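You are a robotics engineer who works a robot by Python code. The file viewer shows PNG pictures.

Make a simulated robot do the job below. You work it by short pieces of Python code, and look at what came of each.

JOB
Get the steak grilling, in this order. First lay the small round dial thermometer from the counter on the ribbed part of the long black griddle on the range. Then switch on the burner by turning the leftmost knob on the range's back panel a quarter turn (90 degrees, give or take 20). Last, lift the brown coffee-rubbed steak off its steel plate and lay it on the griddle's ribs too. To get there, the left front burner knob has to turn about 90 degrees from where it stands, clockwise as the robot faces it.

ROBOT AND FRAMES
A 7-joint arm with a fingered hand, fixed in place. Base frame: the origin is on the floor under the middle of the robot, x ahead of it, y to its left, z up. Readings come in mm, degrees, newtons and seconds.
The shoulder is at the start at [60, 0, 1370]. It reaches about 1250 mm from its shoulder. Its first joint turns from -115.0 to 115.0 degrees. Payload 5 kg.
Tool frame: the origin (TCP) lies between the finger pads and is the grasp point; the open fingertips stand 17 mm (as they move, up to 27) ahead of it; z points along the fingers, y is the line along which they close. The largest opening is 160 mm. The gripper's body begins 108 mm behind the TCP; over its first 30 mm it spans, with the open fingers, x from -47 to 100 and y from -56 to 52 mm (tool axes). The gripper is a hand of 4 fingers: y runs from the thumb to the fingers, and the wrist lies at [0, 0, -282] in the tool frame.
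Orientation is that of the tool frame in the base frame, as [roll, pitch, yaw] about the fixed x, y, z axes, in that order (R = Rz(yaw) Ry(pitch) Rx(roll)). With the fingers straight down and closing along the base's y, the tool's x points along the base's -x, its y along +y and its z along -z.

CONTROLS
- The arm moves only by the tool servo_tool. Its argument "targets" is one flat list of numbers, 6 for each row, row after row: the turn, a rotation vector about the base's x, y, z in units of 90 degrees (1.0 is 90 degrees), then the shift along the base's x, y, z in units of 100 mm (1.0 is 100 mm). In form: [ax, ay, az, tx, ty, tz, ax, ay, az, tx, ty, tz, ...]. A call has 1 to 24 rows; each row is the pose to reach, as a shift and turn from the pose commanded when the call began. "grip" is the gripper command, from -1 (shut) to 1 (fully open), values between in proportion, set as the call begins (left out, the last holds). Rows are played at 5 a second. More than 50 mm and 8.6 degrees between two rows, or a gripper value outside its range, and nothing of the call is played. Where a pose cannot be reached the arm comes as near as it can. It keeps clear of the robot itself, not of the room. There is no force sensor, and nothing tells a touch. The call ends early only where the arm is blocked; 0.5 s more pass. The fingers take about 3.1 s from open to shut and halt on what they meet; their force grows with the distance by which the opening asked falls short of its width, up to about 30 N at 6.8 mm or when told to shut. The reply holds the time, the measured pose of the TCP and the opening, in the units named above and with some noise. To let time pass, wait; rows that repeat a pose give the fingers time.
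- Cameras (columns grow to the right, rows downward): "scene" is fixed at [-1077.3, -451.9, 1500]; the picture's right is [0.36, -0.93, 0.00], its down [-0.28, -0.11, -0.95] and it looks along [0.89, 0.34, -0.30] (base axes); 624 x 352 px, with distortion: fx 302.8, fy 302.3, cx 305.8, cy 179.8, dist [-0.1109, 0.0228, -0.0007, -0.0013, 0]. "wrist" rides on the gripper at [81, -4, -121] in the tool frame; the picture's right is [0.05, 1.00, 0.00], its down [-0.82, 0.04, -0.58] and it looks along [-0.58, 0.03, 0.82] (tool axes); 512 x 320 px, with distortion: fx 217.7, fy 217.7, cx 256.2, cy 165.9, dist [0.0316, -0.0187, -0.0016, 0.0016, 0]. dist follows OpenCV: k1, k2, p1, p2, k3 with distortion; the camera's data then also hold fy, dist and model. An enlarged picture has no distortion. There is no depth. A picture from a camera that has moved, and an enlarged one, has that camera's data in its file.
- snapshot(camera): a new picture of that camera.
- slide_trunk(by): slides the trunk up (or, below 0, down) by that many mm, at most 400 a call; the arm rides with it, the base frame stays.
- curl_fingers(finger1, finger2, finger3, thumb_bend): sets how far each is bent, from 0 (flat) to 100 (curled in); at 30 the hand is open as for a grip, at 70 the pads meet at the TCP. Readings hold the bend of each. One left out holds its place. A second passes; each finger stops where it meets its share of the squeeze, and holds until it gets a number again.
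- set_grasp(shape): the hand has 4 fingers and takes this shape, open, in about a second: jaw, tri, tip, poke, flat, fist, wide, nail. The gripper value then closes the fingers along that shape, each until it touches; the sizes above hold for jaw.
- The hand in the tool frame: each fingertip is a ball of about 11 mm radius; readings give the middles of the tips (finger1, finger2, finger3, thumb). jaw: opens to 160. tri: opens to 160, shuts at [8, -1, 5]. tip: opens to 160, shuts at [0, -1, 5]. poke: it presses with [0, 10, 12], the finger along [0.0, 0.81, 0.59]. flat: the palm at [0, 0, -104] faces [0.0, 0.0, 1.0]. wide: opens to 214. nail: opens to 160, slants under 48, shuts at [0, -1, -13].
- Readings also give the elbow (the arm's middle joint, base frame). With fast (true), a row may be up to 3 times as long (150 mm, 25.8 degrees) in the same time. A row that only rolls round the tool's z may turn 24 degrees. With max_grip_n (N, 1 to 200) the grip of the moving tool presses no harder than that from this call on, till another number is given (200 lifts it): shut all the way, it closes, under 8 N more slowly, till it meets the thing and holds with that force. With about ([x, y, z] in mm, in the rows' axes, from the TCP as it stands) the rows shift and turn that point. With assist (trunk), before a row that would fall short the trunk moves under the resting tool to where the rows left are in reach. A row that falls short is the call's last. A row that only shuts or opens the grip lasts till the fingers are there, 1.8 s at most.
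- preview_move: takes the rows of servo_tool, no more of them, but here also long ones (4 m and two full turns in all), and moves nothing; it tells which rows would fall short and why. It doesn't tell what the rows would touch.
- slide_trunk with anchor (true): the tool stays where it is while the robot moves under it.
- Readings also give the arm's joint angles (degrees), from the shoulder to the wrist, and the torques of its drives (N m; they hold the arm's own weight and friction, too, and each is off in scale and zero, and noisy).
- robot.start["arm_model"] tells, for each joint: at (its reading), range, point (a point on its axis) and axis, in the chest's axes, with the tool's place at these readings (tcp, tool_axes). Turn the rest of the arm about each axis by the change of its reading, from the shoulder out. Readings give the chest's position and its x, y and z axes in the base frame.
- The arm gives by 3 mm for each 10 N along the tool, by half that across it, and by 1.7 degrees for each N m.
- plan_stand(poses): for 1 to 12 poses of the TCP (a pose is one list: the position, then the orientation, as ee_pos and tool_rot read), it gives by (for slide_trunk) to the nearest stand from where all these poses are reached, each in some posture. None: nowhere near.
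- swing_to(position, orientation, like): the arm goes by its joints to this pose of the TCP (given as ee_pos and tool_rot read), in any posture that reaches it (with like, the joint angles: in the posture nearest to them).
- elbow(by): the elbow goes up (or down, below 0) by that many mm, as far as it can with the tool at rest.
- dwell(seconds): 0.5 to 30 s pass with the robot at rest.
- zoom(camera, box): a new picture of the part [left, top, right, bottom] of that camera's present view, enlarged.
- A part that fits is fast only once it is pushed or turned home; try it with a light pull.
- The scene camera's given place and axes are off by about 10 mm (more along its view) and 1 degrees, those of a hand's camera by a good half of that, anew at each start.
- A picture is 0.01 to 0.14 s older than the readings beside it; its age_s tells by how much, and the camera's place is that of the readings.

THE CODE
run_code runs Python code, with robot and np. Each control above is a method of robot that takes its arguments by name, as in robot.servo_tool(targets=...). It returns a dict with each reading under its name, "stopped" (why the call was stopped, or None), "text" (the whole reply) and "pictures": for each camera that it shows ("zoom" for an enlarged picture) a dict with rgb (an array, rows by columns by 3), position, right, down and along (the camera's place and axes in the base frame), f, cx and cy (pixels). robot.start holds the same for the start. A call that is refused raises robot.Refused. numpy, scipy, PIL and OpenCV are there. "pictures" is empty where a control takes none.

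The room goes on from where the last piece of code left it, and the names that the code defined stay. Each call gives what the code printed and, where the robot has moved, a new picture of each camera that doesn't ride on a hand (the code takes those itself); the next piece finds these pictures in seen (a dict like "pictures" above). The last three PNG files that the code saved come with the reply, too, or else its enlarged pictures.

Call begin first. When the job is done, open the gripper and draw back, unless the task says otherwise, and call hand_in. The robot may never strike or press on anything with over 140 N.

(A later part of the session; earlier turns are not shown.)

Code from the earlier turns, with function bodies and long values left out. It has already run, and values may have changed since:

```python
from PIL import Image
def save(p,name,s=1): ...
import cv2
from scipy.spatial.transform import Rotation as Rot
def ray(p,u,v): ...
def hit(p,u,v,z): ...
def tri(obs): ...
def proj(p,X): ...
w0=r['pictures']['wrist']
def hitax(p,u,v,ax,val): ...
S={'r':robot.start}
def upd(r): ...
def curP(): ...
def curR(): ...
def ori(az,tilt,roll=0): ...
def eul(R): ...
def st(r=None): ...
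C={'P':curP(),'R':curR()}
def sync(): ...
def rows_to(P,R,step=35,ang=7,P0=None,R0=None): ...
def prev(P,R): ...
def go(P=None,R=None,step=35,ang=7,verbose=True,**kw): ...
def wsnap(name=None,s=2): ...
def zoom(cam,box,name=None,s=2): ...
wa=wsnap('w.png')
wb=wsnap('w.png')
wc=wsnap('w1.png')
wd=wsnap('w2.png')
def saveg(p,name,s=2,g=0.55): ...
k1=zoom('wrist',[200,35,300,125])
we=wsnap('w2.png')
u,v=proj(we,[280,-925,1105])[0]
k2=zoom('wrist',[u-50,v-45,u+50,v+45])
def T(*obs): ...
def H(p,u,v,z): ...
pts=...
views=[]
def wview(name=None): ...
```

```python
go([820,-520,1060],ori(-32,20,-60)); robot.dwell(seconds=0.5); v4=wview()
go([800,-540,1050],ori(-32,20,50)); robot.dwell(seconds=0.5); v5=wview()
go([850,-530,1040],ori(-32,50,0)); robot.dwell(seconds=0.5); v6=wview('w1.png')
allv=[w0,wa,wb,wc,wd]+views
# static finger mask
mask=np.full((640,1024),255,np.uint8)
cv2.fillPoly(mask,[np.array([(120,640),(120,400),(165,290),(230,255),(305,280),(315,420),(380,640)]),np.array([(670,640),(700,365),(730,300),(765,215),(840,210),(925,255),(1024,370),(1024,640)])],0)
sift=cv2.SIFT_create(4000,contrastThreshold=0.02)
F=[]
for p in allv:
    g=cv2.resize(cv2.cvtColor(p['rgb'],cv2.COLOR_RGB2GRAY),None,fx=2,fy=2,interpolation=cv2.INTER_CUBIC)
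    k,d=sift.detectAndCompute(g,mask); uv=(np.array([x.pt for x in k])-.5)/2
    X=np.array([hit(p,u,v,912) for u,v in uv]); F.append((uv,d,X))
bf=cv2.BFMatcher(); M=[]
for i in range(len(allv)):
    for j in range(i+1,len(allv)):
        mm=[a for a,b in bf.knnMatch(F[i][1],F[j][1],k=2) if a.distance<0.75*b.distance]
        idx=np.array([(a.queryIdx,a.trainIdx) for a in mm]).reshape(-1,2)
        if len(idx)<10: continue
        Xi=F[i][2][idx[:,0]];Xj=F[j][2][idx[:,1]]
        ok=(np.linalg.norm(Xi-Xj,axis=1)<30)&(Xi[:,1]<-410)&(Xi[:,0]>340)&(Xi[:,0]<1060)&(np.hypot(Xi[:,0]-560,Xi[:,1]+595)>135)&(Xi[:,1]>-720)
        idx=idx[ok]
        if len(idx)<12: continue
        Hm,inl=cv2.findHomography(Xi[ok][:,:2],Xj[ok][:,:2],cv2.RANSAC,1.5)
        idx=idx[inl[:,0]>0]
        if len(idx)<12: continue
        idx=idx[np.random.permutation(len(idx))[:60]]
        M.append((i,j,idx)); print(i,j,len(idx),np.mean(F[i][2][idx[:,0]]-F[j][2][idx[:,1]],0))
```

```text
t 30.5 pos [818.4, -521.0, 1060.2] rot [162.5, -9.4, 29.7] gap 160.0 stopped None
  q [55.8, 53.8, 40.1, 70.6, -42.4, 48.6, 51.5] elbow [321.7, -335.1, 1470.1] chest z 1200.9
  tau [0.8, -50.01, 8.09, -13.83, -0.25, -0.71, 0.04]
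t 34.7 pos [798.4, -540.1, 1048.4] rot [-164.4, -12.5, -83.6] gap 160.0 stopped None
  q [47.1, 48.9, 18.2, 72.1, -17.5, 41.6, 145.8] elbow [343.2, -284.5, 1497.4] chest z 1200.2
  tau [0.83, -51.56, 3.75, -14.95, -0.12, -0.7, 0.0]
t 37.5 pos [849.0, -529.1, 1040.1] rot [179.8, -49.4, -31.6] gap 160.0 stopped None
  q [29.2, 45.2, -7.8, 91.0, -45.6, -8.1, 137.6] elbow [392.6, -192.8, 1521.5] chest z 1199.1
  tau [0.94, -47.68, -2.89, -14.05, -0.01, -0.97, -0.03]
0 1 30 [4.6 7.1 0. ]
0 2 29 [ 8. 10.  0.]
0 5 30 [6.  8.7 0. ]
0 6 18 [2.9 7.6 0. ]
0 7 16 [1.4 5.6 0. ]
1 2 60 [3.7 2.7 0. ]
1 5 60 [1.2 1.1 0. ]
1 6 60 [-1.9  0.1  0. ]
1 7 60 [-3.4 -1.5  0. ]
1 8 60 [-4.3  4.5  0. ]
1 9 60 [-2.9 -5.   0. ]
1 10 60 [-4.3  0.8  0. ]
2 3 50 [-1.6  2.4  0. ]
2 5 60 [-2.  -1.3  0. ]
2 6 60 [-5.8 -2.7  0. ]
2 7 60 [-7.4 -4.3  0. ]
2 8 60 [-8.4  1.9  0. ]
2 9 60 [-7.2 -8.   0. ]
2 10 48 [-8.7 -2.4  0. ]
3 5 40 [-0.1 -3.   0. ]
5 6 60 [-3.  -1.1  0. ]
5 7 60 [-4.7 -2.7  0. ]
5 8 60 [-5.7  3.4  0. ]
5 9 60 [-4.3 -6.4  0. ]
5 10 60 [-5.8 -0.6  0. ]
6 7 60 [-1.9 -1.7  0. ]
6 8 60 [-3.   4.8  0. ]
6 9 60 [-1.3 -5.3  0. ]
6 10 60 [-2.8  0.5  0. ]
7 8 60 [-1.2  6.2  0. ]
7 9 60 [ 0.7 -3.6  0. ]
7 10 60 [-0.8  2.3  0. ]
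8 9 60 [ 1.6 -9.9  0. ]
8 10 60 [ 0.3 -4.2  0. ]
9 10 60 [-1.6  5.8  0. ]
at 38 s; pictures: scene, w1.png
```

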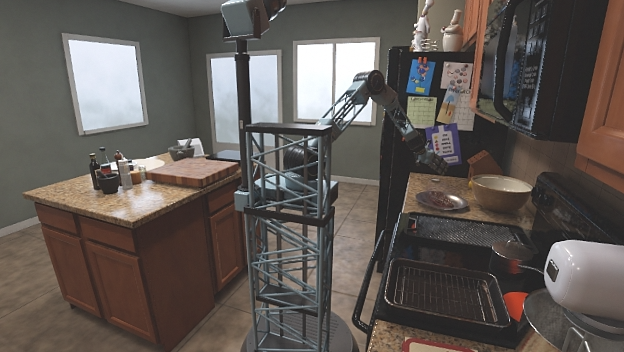

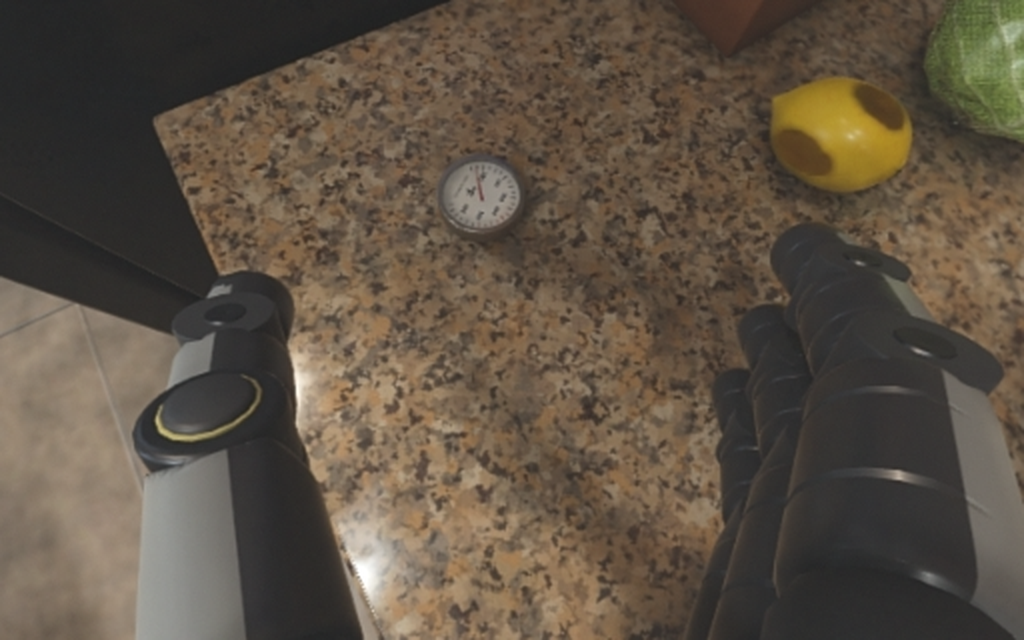

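```python
from scipy.optimize import least_squares
def camR(p): 
    A=np.stack([p['right'],p['down'],p['along']],1); U,_,Vt=np.linalg.svd(A); return U@Vt
def normxy(p,uv):
    K=np.array([[p['f'],0,p['cx']],[0,p.get('fy',p['f']),p['cy']],[0,0,1]])
    xy=cv2.undistortPoints(uv.reshape(-1,1,2).astype(float),K,np.array(p['dist'],float))[:,0]
    return np.c_[xy,np.ones(len(xy))]
MM=[(i,j,normxy(allv[i],F[i][0][idx[:,0]]),normxy(allv[j],F[j][0][idx[:,1]])) for i,j,idx in M]
N=len(allv)
def poses(x):
    dR=Rot.from_rotvec(x[:3],degrees=True).as_matrix(); out=[]
    for k,p in enumerate(allv):
        R0=camR(p); e=x[7+6*k:13+6*k]
        out.append((np.array(p['position'])+R0@x[3:6]+e[3:], Rot.from_rotvec(e[:3],degrees=True).as_matrix()@R0@dR))
    return out
def res(x):
    P=poses(x); o=[]
    for i,j,a,b in MM:
        d=a@P[i][1].T; X=P[i][0]+d*((x[6]-P[i][0][2])/d[:,2])[:,None]
        c=(X-P[j][0])@P[j][1]; o.append(((c[:,:2]/c[:,2:]-b[:,:2])*217.7/0.6).ravel())
    e=x[7:].reshape(-1,6)
    o+= [x[:3]/0.6,x[3:6]/5,(e[:,:3]/0.15).ravel(),(e[:,3:]/0.8).ravel()]
    return np.concatenate(o)
x0=np.zeros(7+6*N); x0[6]=912
sol=least_squares(res,x0,loss='soft_l1',f_scale=2)
xs=sol.x; cov=np.linalg.inv(sol.jac.T@sol.jac)
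with np.printoptions(precision=2):
    print(xs[:7],np.sqrt(np.diag(cov))[:7]); print(xs[7:].reshape(-1,6)); print(np.std(sol.fun))
CAL=xs[:6].copy()
def fix(p):
    q=dict(p); R0=camR(p); R=R0@Rot.from_rotvec(CAL[:3],degrees=True).as_matrix()
    q['position']=np.array(p['position'])+R0@CAL[3:6]; q['right'],q['down'],q['along']=R.T
    return q
PP=poses(xs)
def fixv(k):
    q=dict(allv[k]); q['position']=PP[k][0]; q['right'],q['down'],q['along']=PP[k][1].T; return q
print(T((fixv(6),316,44),(fixv(7),490,200),(fixv(10),481,194),(fixv(0),137,349)))
```

```text
[  0.03  -0.02  -0.45  -2.16  -1.27  -7.14 915.77] [0.06 0.06 0.1  0.63 0.93 1.52 1.81]
[[ 0.01 -0.03  0.04  0.42  0.29 -0.42]
 [-0.01 -0.01  0.05 -0.82 -0.01 -0.15]
 [-0.01 -0.1   0.12  0.05 -0.35  0.51]
 [ 0.07 -0.02 -0.06  0.08  0.23 -0.21]
 [ 0.   -0.    0.   -0.    0.    0.  ]
 [-0.02 -0.09  0.03  0.2  -0.28 -0.66]
 [-0.04  0.02 -0.03 -0.01 -0.05  0.67]
 [-0.07  0.01 -0.1  -0.03 -0.54 -0.32]
 [ 0.03  0.1   0.03 -0.17  0.58 -0.07]
 [-0.02  0.06 -0.    0.15 -0.47  0.77]
 [ 0.03  0.01 -0.04  0.05  0.62 -0.04]]
0.3710609630077035
(array([ 961.6, -572.9,  927.5]), array([0.2, 0.4, 0.9, 1.5]))
at 38 s; pictures: none, as the robot has not moved
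```

```python
th1=zoom('wrist',[205,70,280,125],'th1.png')
go([850,-530,1060],ori(-32,32,0))
r=upd(robot.set_grasp(shape='tip')); print(r['fingertips'],r['finger_gap'],r['bend'])
def grip(g,n=1,**kw):
    r=upd(robot.servo_tool(targets=[0.0]*6*n,grip=float(g),**kw)); print('g',g,'gap',r['finger_gap'],r['fingertips'],r['bend'],r['stopped']); return r
for g in [0.4,0.1,-0.1,-0.3,-0.6,-0.85]:
    grip(g,2)
grip(-0.05,3)
wt=wsnap('w1.png')
```

```text
t 39.3 pos [848.7, -529.3, 1060.4] rot [180.0, -31.6, -31.9] gap 160.0 stopped None
  q [52.6, 50.4, 31.7, 76.5, -43.2, 30.9, 116.4] elbow [327.8, -310.0, 1490.7] chest z 1199.2
  tau [1.14, -49.66, 6.53, -13.91, -0.34, -1.05, 0.05]
[[29.9, 120.3, -10.2], [0.7, 89.9, 5.5], [-30.5, 120.0, -10.0], [-0.4, -93.7, 4.0]] 160.0 [5.0, 30.0, 5.0, 26.0]
g 0.4 gap 113.3 [[29.5, 123.4, -12.7], [0.1, 67.0, 6.5], [-30.1, 123.1, -13.4], [0.1, -68.9, 4.4]] [2.0, 42.0, 2.0, 41.0] None
g 0.1 gap 88.1 [[29.7, 125.9, -14.6], [0.2, 53.1, 6.4], [-31.0, 124.4, -15.4], [0.0, -57.8, 3.5]] [1.0, 48.0, 1.0, 48.0] None
g -0.1 gap 72.0 [[29.7, 125.9, -14.6], [0.2, 45.8, 6.0], [-31.0, 124.4, -15.4], [0.5, -48.8, 4.4]] [1.0, 52.0, 1.0, 52.0] None
g -0.3 gap 55.4 [[29.8, 123.9, -14.7], [-0.3, 38.6, 5.7], [-29.9, 124.3, -14.5], [0.8, -40.5, 5.7]] [2.0, 56.0, 2.0, 56.0] None
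g -0.6 gap 31.9 [[30.2, 118.7, -10.4], [0.0, 26.2, 5.8], [-29.0, 118.6, -9.7], [0.2, -28.7, 4.8]] [5.0, 62.0, 5.0, 62.0] None
g -0.85 gap 10.3 [[29.5, 123.9, -15.4], [-0.1, 14.7, 5.7], [-29.9, 122.2, -12.9], [0.6, -17.2, 3.9]] [2.0, 68.0, 3.0, 67.0] None
g -0.05 gap 74.9 [[29.5, 123.9, -15.4], [-0.2, 47.4, 6.3], [-30.7, 124.9, -14.6], [-0.4, -50.0, 4.2]] [2.0, 51.0, 2.0, 51.0] None
at 52 s; pictures: scene, th1.png, w1.png
```

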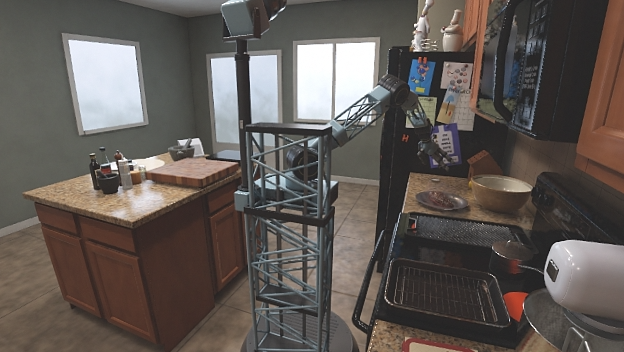

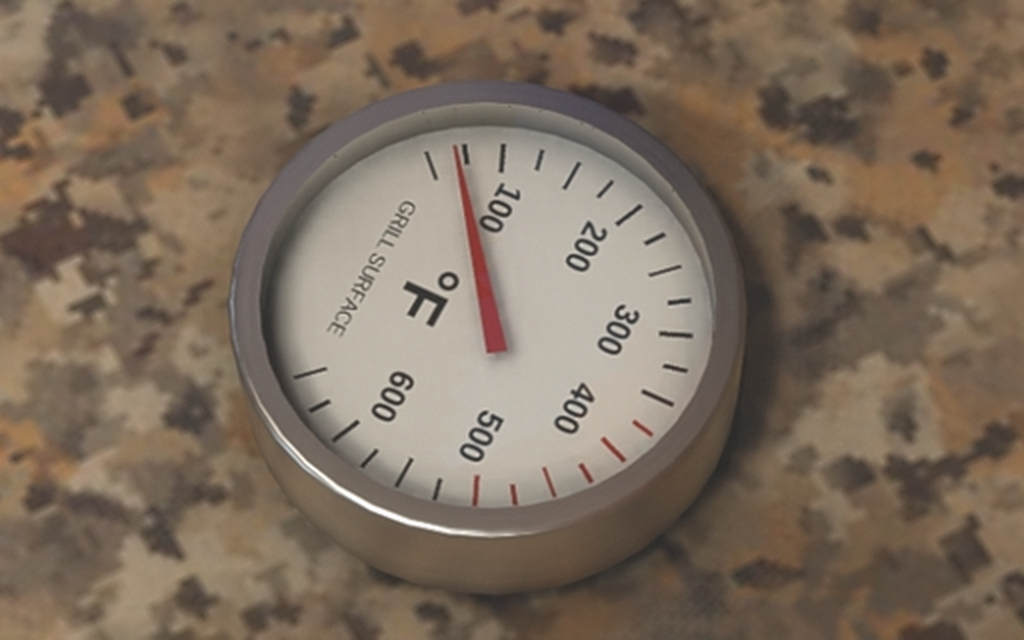

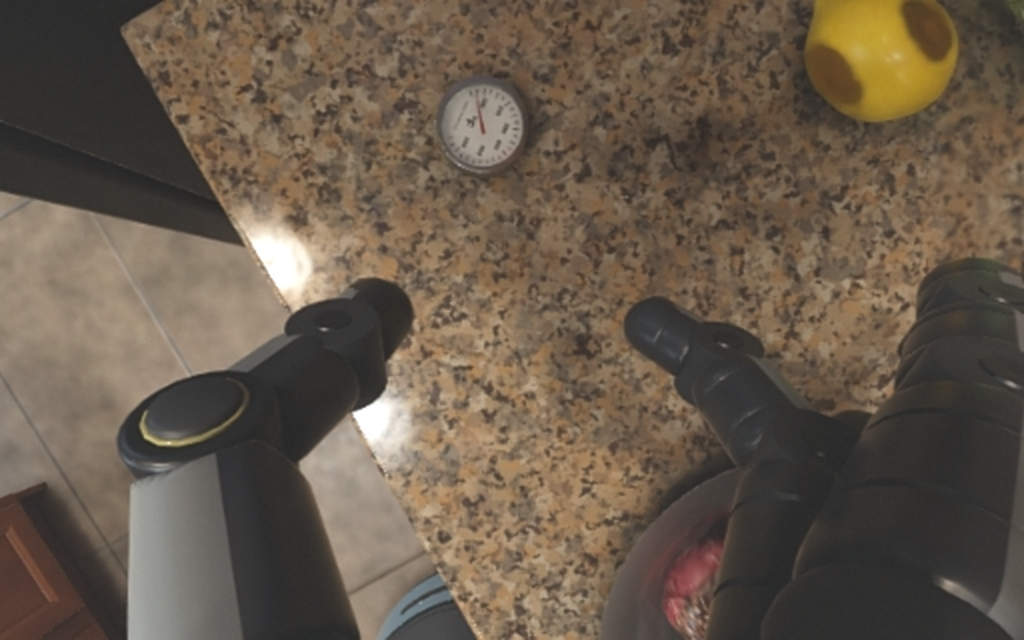

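```python
t1=fix(th1)
for z in [928,930,932]:
    a,b,c,d=[H(t1,*uv,z) for uv in [(229,315),(744,310),(487,81),(487,535)]]
    print(z,np.linalg.norm(a-b),np.linalg.norm(c-d),(a+b)/2,(c+d)/2,d)
print('bottom',H(t1,492,594,915.5))
print('lemon',T((fixv(7),852,136),(fixv(10),842,134)))
R=curR();P=curP()
tips=P+R.apply(np.array(S['r']['fingertips']))
print(proj(fix(wt),tips)*2+.5, proj(wt,tips)*2+.5)
print('fridge',H(fixv(10),153,119,915),H(fixv(10),440,3,915))
print(robot.plan_stand(poses=[[958,-571,930]+eul(ori(-32,t)) for t in [28]])['text'])
print(robot.plan_stand(poses=[[958,-571,930]+eul(ori(-32,t)) for t in [25]])['text'])
```

```text
928 58.22953089240857 57.77883454529252 [ 962.  -573.4  928. ] [ 963.2 -573.9  928. ] [ 937.8 -560.2  928. ]
930 57.78046543074597 57.33324484859113 [ 960.9 -572.9  930. ] [ 962.1 -573.4  930. ] [ 936.8 -559.8  930. ]
932 57.33139996908337 56.88765515188989 [ 959.8 -572.3  932. ] [ 960.9 -572.9  932. ] [ 935.9 -559.3  932. ]
bottom [ 936.7 -559.9  915.5]
lemon (array([ 878.6, -799.1,  945.2]), array([0.2, 0.2]))
[[955.4 289.1]
 [645.8 320.2]
 [851.  431.4]
 [375.  309.7]] [[973.  277.9]
 [645.5 314.6]
 [861.  429.2]
 [361.5 305.8]]
fridge [1127.4 -401.5  915. ] [1129.9 -626.9  915. ]
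by: None
by: None
at 52 s; pictures: scene
```

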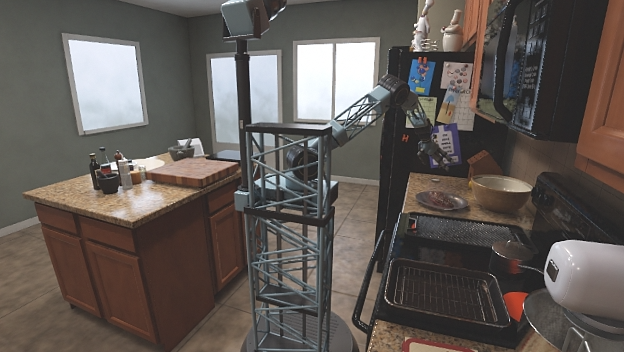

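```python
for t in [28,30,32,35,38]:
    print(t,robot.plan_stand(poses=[[958,-571,930]+eul(ori(-32,t))])['text'])
    prev([958,-571,930],ori(-32,t))
```

```text
28 by: None
every row is in reach
fingertips at the last pose, as now bent (base frame): [[908.0, -687.0, 956.0], [934.0, -613.0, 924.0], [863.0, -660.0, 928.0], [985.0, -530.0, 926.0]]
30 by: None
every row is in reach
fingertips at the last pose, as now bent (base frame): [[907.0, -686.0, 957.0], [934.0, -614.0, 924.0], [863.0, -660.0, 927.0], [985.0, -530.0, 926.0]]
32 by: 0.0
every row is in reach
fingertips at the last pose, as now bent (base frame): [[906.0, -686.0, 958.0], [934.0, -614.0, 924.0], [863.0, -660.0, 926.0], [985.0, -530.0, 926.0]]
35 by: 0.0
every row is in reach
fingertips at the last pose, as now bent (base frame): [[905.0, -685.0, 959.0], [935.0, -614.0, 924.0], [863.0, -660.0, 924.0], [986.0, -530.0, 926.0]]
38 by: 0.0
every row is in reach
fingertips at the last pose, as now bent (base frame): [[904.0, -684.0, 959.0], [935.0, -614.0, 924.0], [863.0, -660.0, 923.0], [986.0, -530.0, 926.0]]
at 52 s; pictures: scene
```

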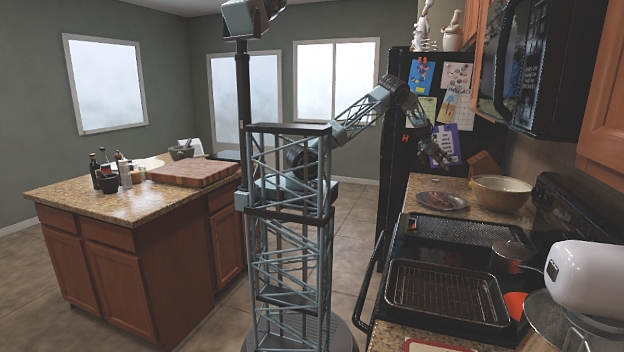

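```python
def meas(n=4):
    Ps=[];Rs=[];taus=[];tips=[]
    for i in range(n):
        r=upd(robot.dwell(seconds=0.5)); Ps.append(r['ee_pos']);Rs.append(r['tool_rot']);taus.append(r['joint torques']);tips.append(r['fingertips'])
    R=Rot.from_euler('xyz',Rs,degrees=True).mean()
    return np.mean(Ps,0),R,np.mean(taus,0),np.mean(tips,0)
def settle(P,R,n=3):
    Pm,Rm,tau,tp=meas(n)
    go(C['P']+(np.array(P)-Pm), (R*Rm.inv())*C['R'],verbose=False)
Rg=ori(-32,29)*Rot.from_euler('x',-1.0,degrees=True)
tipm=np.array([0,-1.2,5.2])
print(Rg.apply([[0,39,6],[0,-41,4.4]]))
TH=np.array([961.5,-573,927.0])
Pg=TH-Rg.apply(tipm); print(Pg)
go(Pg+[0,0,90],Rg); grip(0.0,2)
go(Pg+[0,0,32],Rg,step=15)
Pm,Rm,tau,tp=meas(); print(Pm-Pg,eul(Rm),eul(Rg),tau); print(Pm+Rm.apply(tp))
wt=wsnap('w1.png'); th2=zoom('wrist',[170,90,350,200],'th2.png')
```

```text
[[-18.5 -34.5  -4.7]
 [ 23.8  33.4  -4.5]]
[ 958.8 -572.6  931.6]
t 52.9 pos [958.2, -571.1, 1021.5] rot [179.1, -28.6, -31.8] gap 75.0 stopped None
  q [42.3, 69.6, 32.4, 39.5, -38.8, 48.6, 104.1] elbow [430.7, -310.1, 1339.6] chest z 1200.6
  tau [0.07, -58.95, 5.55, -14.36, -0.42, -0.86, -0.04]
g 0.0 gap 79.2 [[29.5, 123.9, -15.4], [-0.2, 50.0, 5.7], [-30.7, 124.9, -14.6], [-0.1, -51.9, 3.2]] [2.0, 50.0, 2.0, 50.0] None
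t 54.9 pos [959.7, -573.9, 962.8] rot [179.0, -29.0, -32.0] gap 79.6 stopped None
  q [42.6, 72.5, 32.1, 40.9, -40.8, 44.4, 105.7] elbow [432.1, -311.9, 1309.8] chest z 1197.4
  tau [0.7, -59.33, 5.21, -13.72, -0.48, -1.08, 0.0]
[ 0.8 -1.5 31.2] [178.9, -29.000000000000004, -31.999999999999993] [179.0, -29.000000000000004, -31.999999999999993] [  0.5 -59.5   5.5 -14.   -0.4  -1.   -0.1]
[[ 908.7 -688.   992.6]
 [ 934.9 -617.7  958.5]
 [ 863.8 -661.1  962.7]
 [ 988.7 -531.2  959. ]]
at 57 s; pictures: scene, w1.png, th2.png
```

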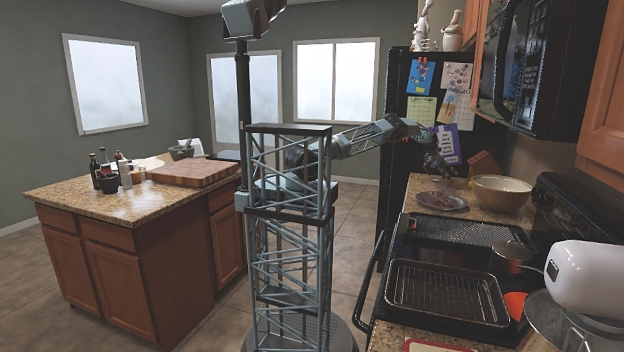

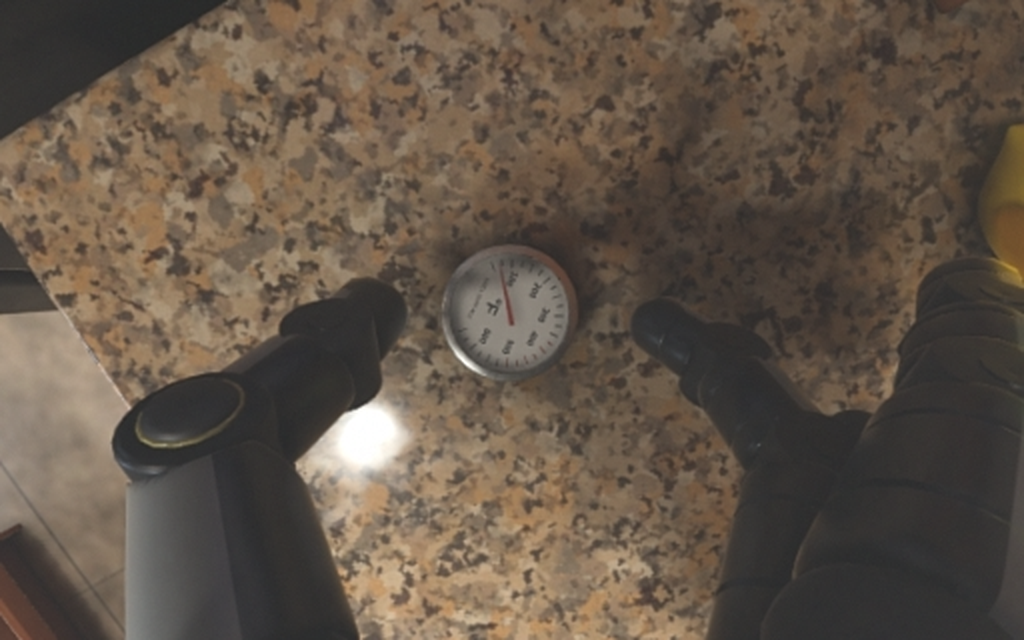

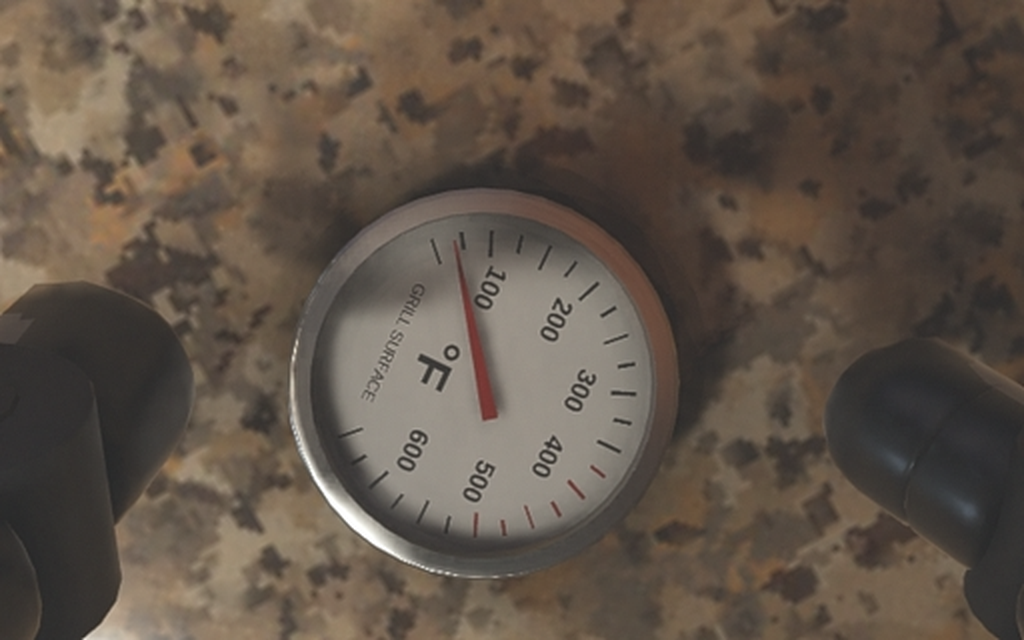

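```python
t2=fix(th2)
a,b,c,d=[H(t2,*uv,930) for uv in [(290,400),(680,380),(482,188),(485,578)]]
print(np.linalg.norm(a-b),np.linalg.norm(c-d),(a+b)/2,(c+d)/2)
ta=H(t2,98,378,959); tb=H(t2,912,425,958.5); print(ta,tb,(ta+tb)/2)
print(C['P'],Pg)
go(C['P']+[0,0,-20],step=7)
for k in range(3):
    go(C['P']+[0,0,-3],verbose=False); Pm,Rm,tau,tp=meas(3); print(C['P'],Pm,tau,(Pm+Rm.apply(tp))[:,2],tp[[1,3]].ravel())
th3=zoom('wrist',[170,100,350,210],'th2.png')
zt=zoom('scene',[410,155,470,195],'z0.png')
```

```text
58.144805870295166 58.0973585329525 [ 962.  -572.5  930. ] [ 962.6 -572.5  930. ]
[ 989.3 -531.6  959. ] [ 933.5 -618.   958.5] [ 961.4 -574.8  958.8]
[ 958.8 -572.6  963.6] [ 958.8 -572.6  931.6]
t 58.0 pos [959.4, -571.9, 942.4] rot [178.9, -29.0, -32.0] gap 79.6 stopped None
  q [42.3, 73.6, 31.3, 40.9, -40.7, 43.2, 105.9] elbow [437.2, -311.8, 1304.1] chest z 1197.4
  tau [0.74, -59.76, 5.16, -13.59, -0.37, -1.09, -0.05]
[ 958.8 -572.6  940.6] [ 958.7 -572.3  938.2] [  0.7 -59.8   5.3 -14.1  -0.4  -1.   -0. ] [968.  934.  938.2 934.5] [ -0.2  50.    5.7  -0.1 -51.9   3.2]
[ 958.8 -572.6  937.6] [ 960.2 -572.9  936.9] [  0.5 -59.7   5.3 -14.1  -0.4  -1.   -0.1] [966.7 932.7 936.9 933.2] [ -0.2  50.    5.7  -0.1 -51.9   3.2]
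[ 958.8 -572.6  934.6] [ 958.2 -573.5  933.3] [  0.3 -59.2   5.2 -14.   -0.4  -0.9  -0. ] [963.  929.  933.1 929.3] [ -0.2  50.    5.7  -0.1 -52.4   3.6]
at 64 s; pictures: scene, th2.png, z0.png
```

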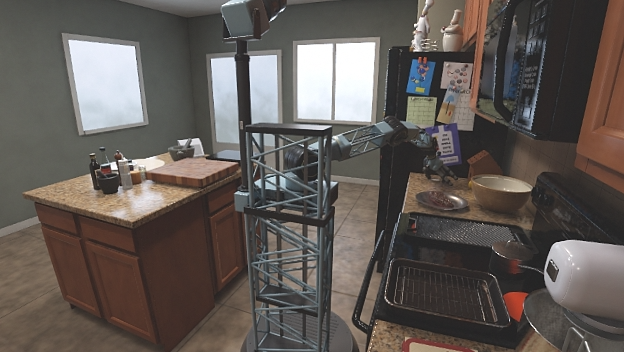

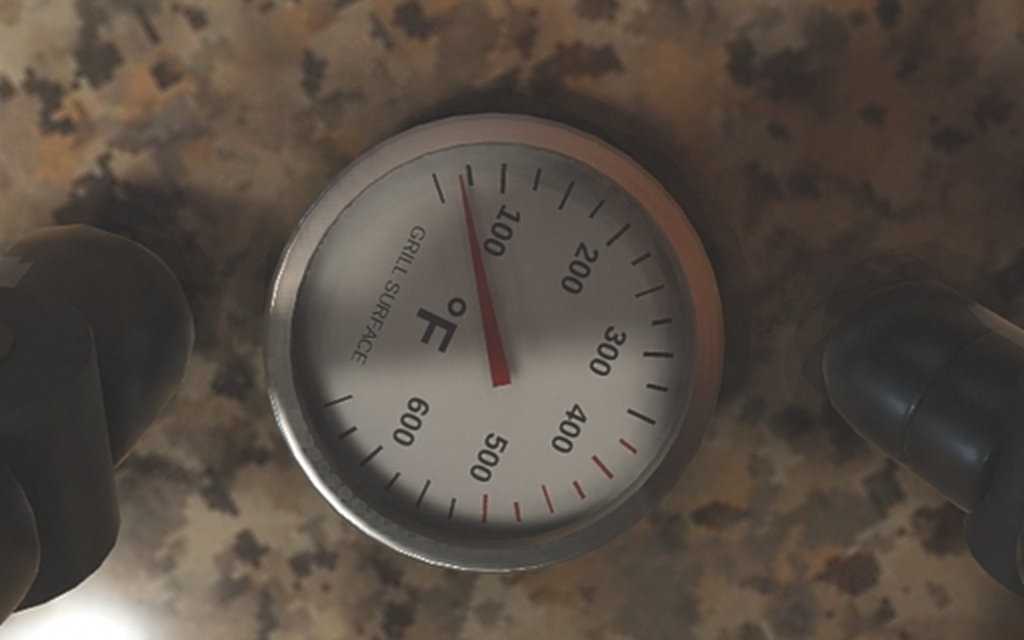

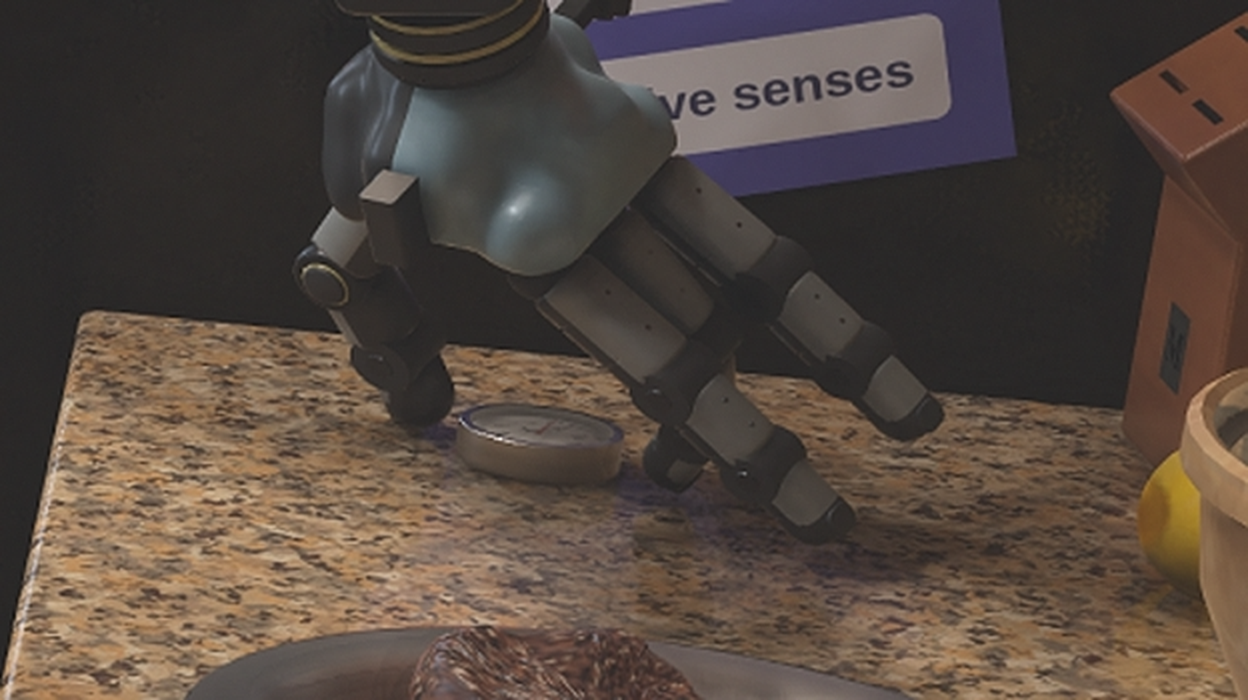

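```python
go(C['P']+[0.6,1.0,0],verbose=False)
for k in range(4):
    go(C['P']+[0,0,-1.5],verbose=False); Pm,Rm,tau,tp=meas(3); print(C['P'],Pm,tau,(Pm+Rm.apply(tp))[:,2],tp[[1,3]].ravel())
    if tau[1]>-57.8: break
zt=zoom('scene',[410,155,470,195],'z0.png')
```

```text
[ 959.4 -571.6  933.1] [ 960.1 -571.   934.7] [  0.8 -57.2   4.9 -12.9  -0.4  -0.7  -0.1] [963.8 930.2 934.5 930.3] [ -0.2  50.    5.7  -0.1 -53.5   4.3]
at 66 s; pictures: scene, z0.png
```

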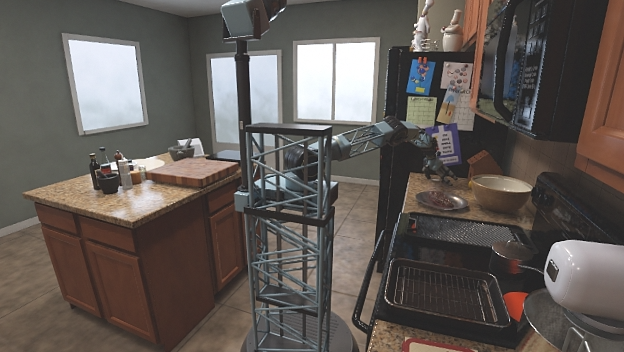

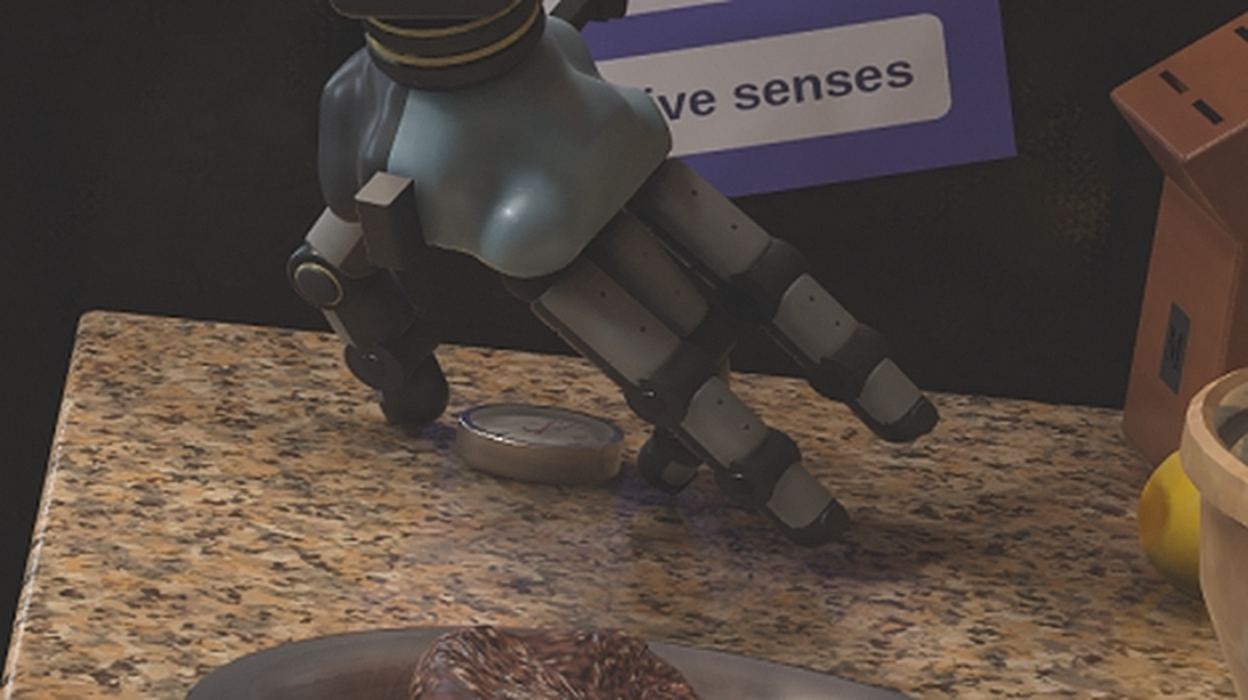

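```python
Rg=ori(-32,29)
go(C['P']+[0,0,0.7],Rg,verbose=False)
Pm,Rm,tau,tp=meas(2); print(tau)
grip(-0.2,2,max_grip_n=12); print(S['r']['joint torques'])
grip(-1,5,max_grip_n=12); print(S['r']['joint torques'])
th3=zoom('wrist',[170,100,350,210],'th2.png')
zt=zoom('scene',[410,155,470,195],'z0.png')
```

```text
[  1.  -58.3   5.2 -13.6  -0.4  -0.9  -0. ]
g -0.2 gap 57.1 [[29.0, 118.9, -10.0], [0.1, 35.2, 5.8], [-29.9, 118.9, -10.9], [0.0, -42.2, 3.1]] [7.0, 58.0, 7.0, 55.0] None
[1.53, -58.72, 5.61, -14.2, -0.35, -0.94, -0.09]
g -1 gap 51.7 [[29.8, 107.4, -2.0], [0.3, 35.3, 5.7], [-30.1, 111.2, -4.6], [0.2, -39.5, 3.2]] [16.0, 57.0, 13.0, 57.0] None
[-0.88, -57.44, 5.82, -12.73, 0.03, -0.9, 0.13]
at 71 s; pictures: scene, th2.png, z0.png
```

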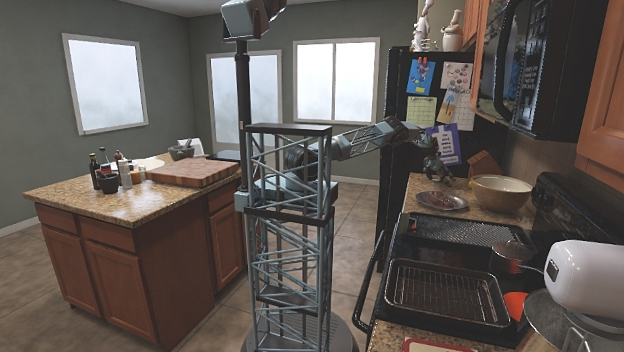

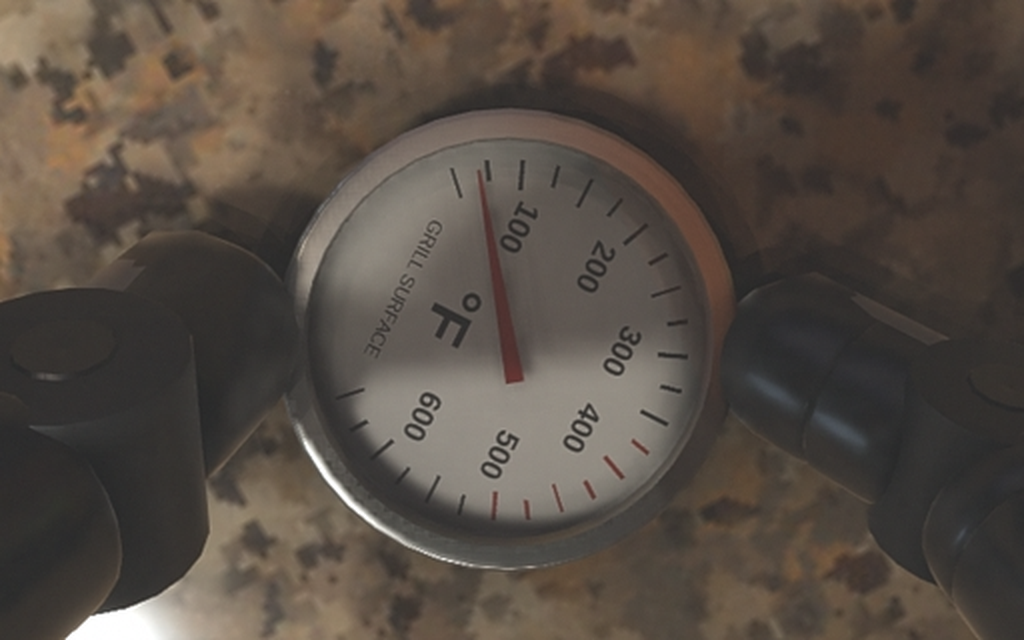

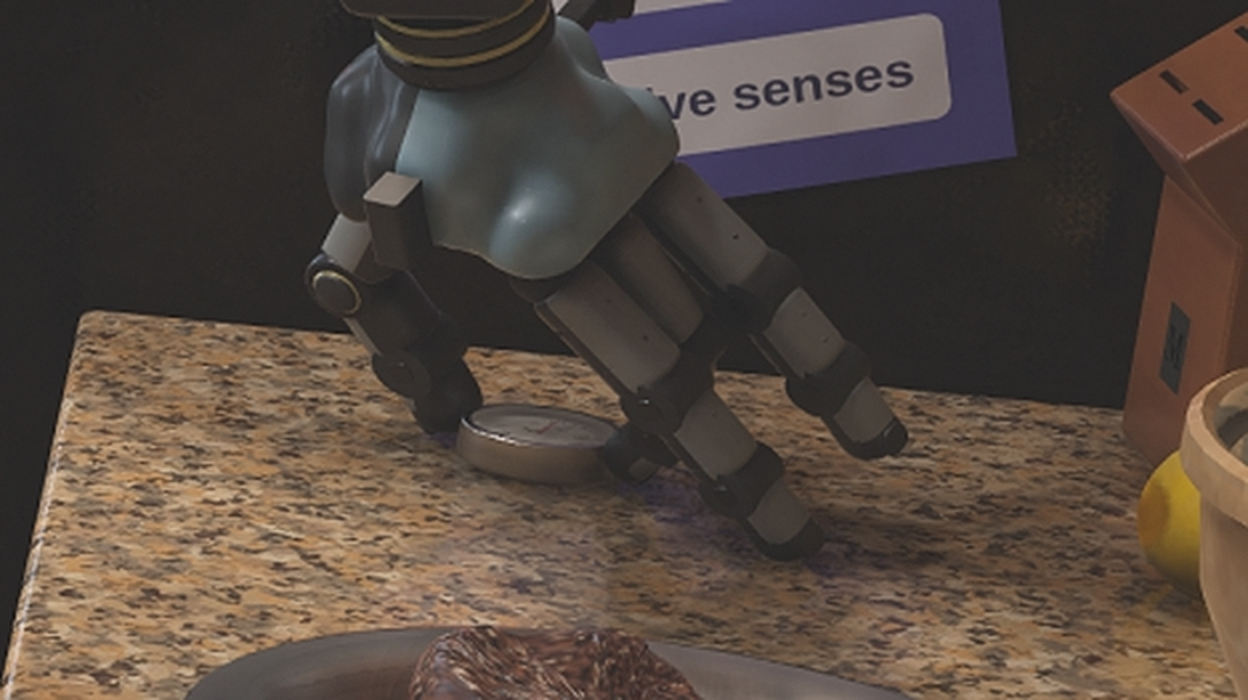

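```python
Pgrasp=C['P'].copy()
go(C['P']+[0,0,15],step=3)
Pm,Rm,tau,tp=meas(2); print(tp,S['r']['finger_gap'])
th4=zoom('wrist',[170,100,350,210],'th2.png')
zt=zoom('scene',[410,155,470,195],'z0.png')
```

```text
t 72.1 pos [959.2, -571.0, 947.2] rot [-179.9, -28.9, -32.1] gap 51.6 stopped None
  q [42.9, 73.1, 31.8, 41.4, -39.6, 43.1, 104.8] elbow [434.2, -316.2, 1306.1] chest z 1197.4
  tau [0.74, -59.06, 5.92, -14.42, -0.31, -1.03, -0.1]
[[ 29.6  96.7   4.2]
 [  0.3  35.3   5.7]
 [-30.  100.2   3.2]
 [  0.2 -39.5   3.2]] 51.6
at 73 s; pictures: scene, th2.png, z0.png
```

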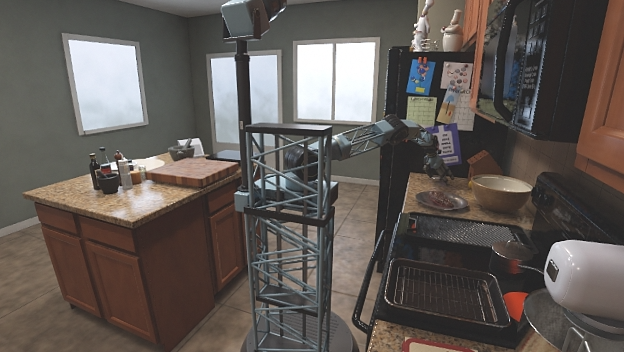

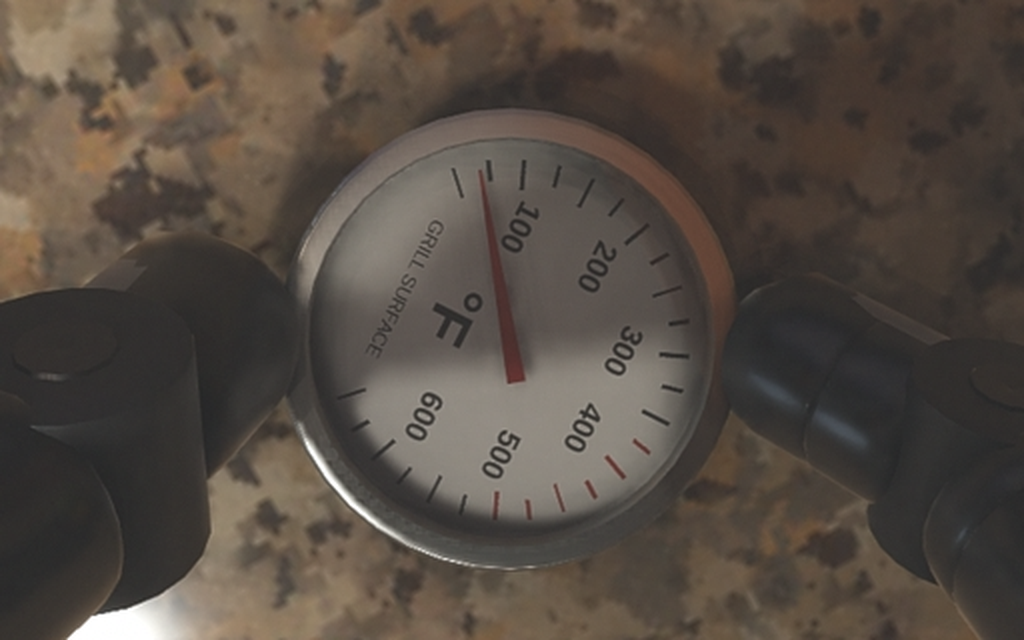

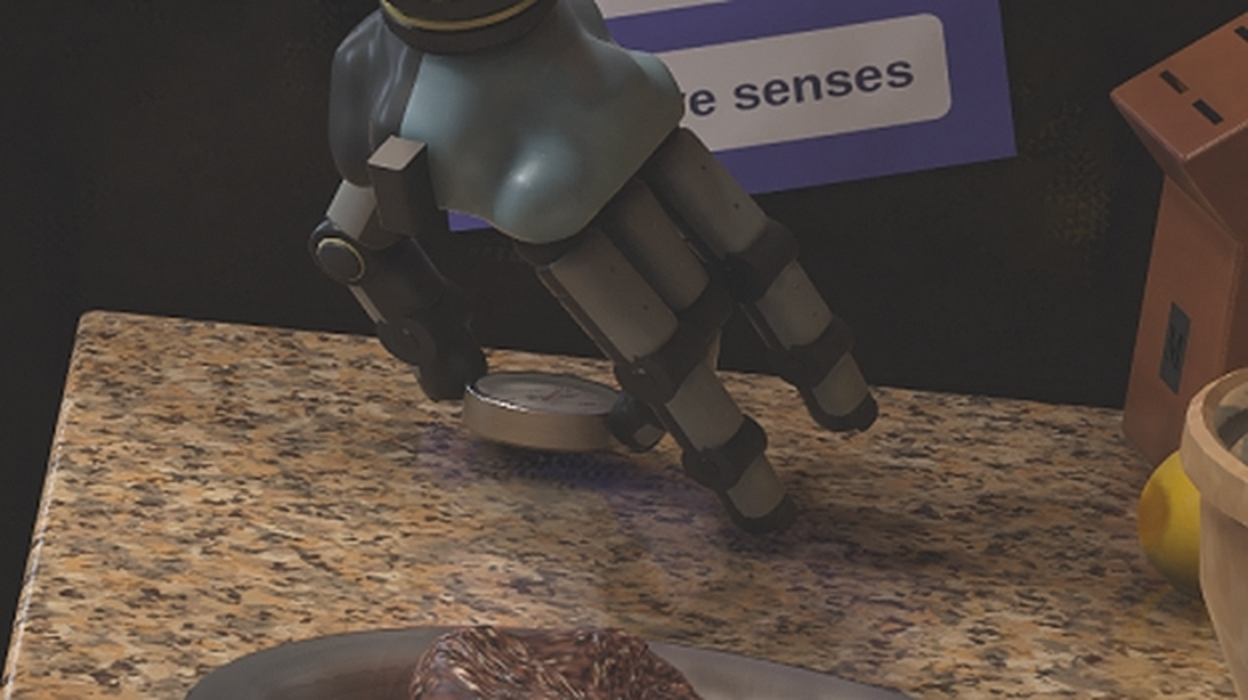

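```python
for i in range(3):
    r=upd(robot.dwell(seconds=1.5)); print(r['fingertips'],r['bend'],r['finger_gap'],r['joint torques'])
```

```text
[[29.6, 96.7, 4.2], [0.3, 35.3, 5.7], [-30.0, 100.2, 3.2], [0.2, -39.5, 3.2]] [25.0, 57.0, 22.0, 57.0] 51.6 [0.71, -60.11, 5.61, -14.23, -0.36, -1.06, 0.01]
[[29.6, 96.7, 4.2], [0.3, 35.3, 5.7], [-30.0, 100.2, 3.2], [0.2, -39.5, 3.2]] [25.0, 57.0, 22.0, 57.0] 51.6 [0.68, -59.99, 5.79, -14.31, -0.4, -1.07, -0.04]
[[29.6, 96.7, 4.2], [0.3, 35.3, 5.7], [-30.0, 100.2, 3.2], [0.2, -39.5, 3.2]] [25.0, 57.0, 22.0, 57.0] 51.6 [0.32, -60.5, 5.73, -14.14, -0.3, -1.1, -0.01]
at 78 s; pictures: scene
```

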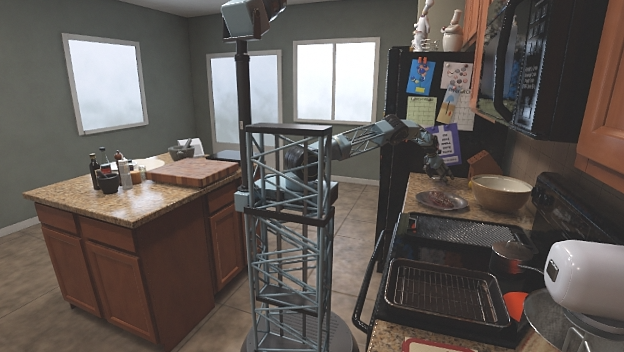

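```python
go(C['P']+[-25,15,70],step=12)
go([760,-490,1050],ori(-35,29),step=25,ang=4)
print(S['r']['fingertips'])
go([330,-560,1050],ori(-58,29),step=25,ang=4)
wg1=wsnap('w1.png')
go([215,-760,1020],ori(-62,29),step=25,ang=4)
print(S['r']['fingertips'])
wg2=wsnap('w2.png')
```

```text
t 79.5 pos [933.7, -556.3, 1017.0] rot [-179.9, -28.8, -32.1] gap 51.6 stopped None
  q [45.5, 64.4, 32.2, 51.5, -39.4, 42.9, 107.6] elbow [402.6, -315.2, 1381.9] chest z 1196.1
  tau [-0.47, -57.18, 7.0, -14.55, -0.3, -0.96, -0.09]
t 81.6 pos [757.6, -489.2, 1050.2] rot [-179.9, -29.1, -34.9] gap 51.6 stopped None
  q [54.5, 40.9, 27.9, 93.4, -42.5, 24.8, 122.8] elbow [282.0, -278.9, 1553.8] chest z 1199.6
  tau [1.33, -45.22, 5.65, -13.7, -0.31, -0.93, -0.02]
[[29.6, 96.7, 4.2], [0.3, 35.3, 5.7], [-30.0, 100.2, 3.2], [0.2, -39.5, 3.2]]
t 85.6 pos [332.4, -559.7, 1048.5] rot [-179.8, -28.8, -57.9] gap 51.5 stopped None
  q [86.3, 20.0, 23.2, 128.4, -38.2, 5.7, 118.8] elbow [90.3, -202.4, 1652.2] chest z 1199.8
  tau [0.2, -29.62, 1.32, -11.35, -0.14, -0.9, 0.05]
t 88.1 pos [216.9, -760.3, 1017.7] rot [-179.7, -28.8, -62.2] gap 51.5 stopped None
  q [106.0, 38.5, 32.0, 105.4, -33.1, 15.4, 97.5] elbow [-11.9, -333.2, 1569.8] chest z 1200.6
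  tau [0.32, -40.54, 6.56, -11.69, -0.22, -1.1, -0.04]
[[29.6, 96.7, 4.2], [0.3, 35.3, 5.7], [-30.0, 100.2, 3.2], [0.2, -39.5, 3.2]]
at 88 s; pictures: scene, w1.png, w2.png
```

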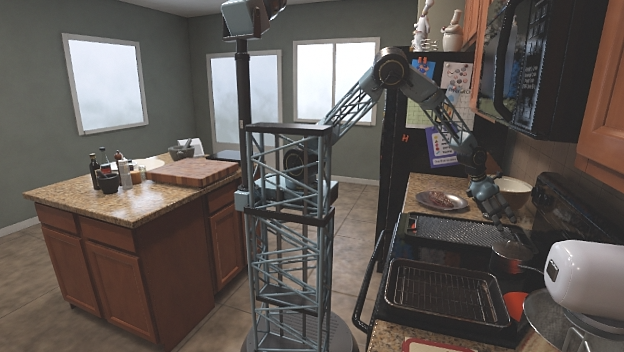

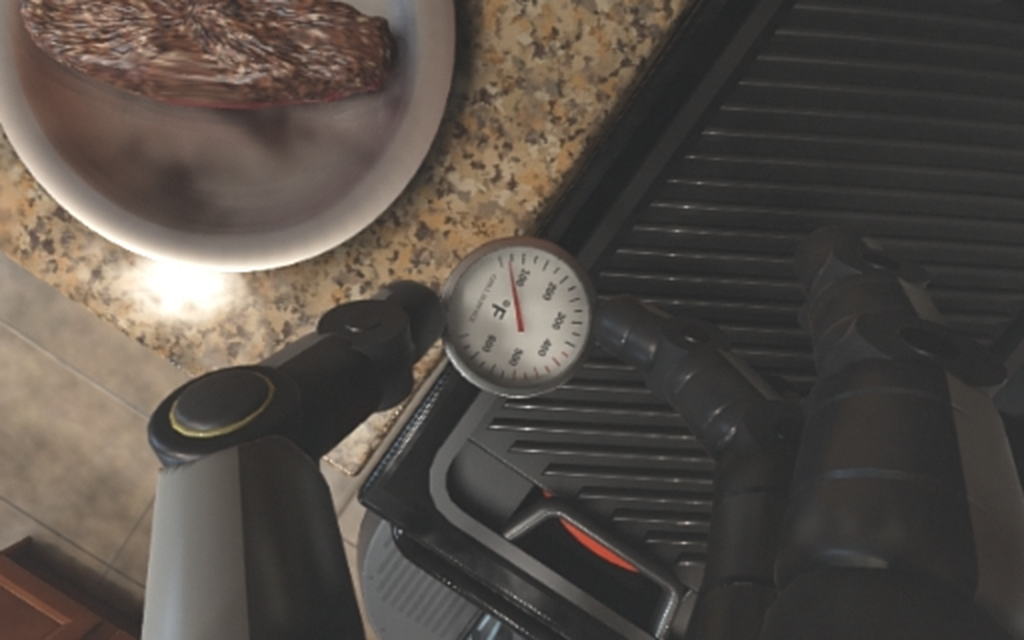

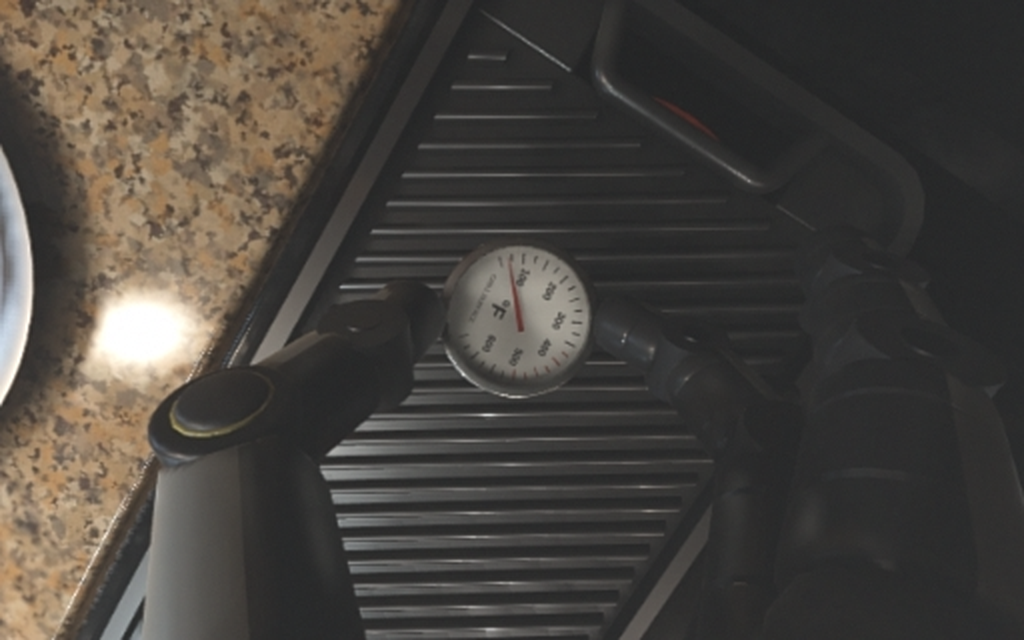

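```python
ga=zoom('wrist',[190,0,350,100]); saveg(ga,'g1.png')
go([215,-800,985],ori(-62,29),step=15,ang=4)
gb=zoom('wrist',[190,10,382,130]); saveg(gb,'g2.png')
zt=zoom('scene',[450,190,540,250],'z0.png')
```

```text
t 89.4 pos [214.3, -801.1, 983.5] rot [-179.8, -28.9, -62.1] gap 51.5 stopped None
  q [103.8, 44.2, 29.7, 99.4, -33.4, 15.6, 96.0] elbow [-9.9, -368.0, 1533.6] chest z 1200.5
  tau [0.48, -44.12, 6.1, -12.02, -0.22, -1.1, -0.03]
at 89 s; pictures: scene, g1.png, g2.png, z0.png
```

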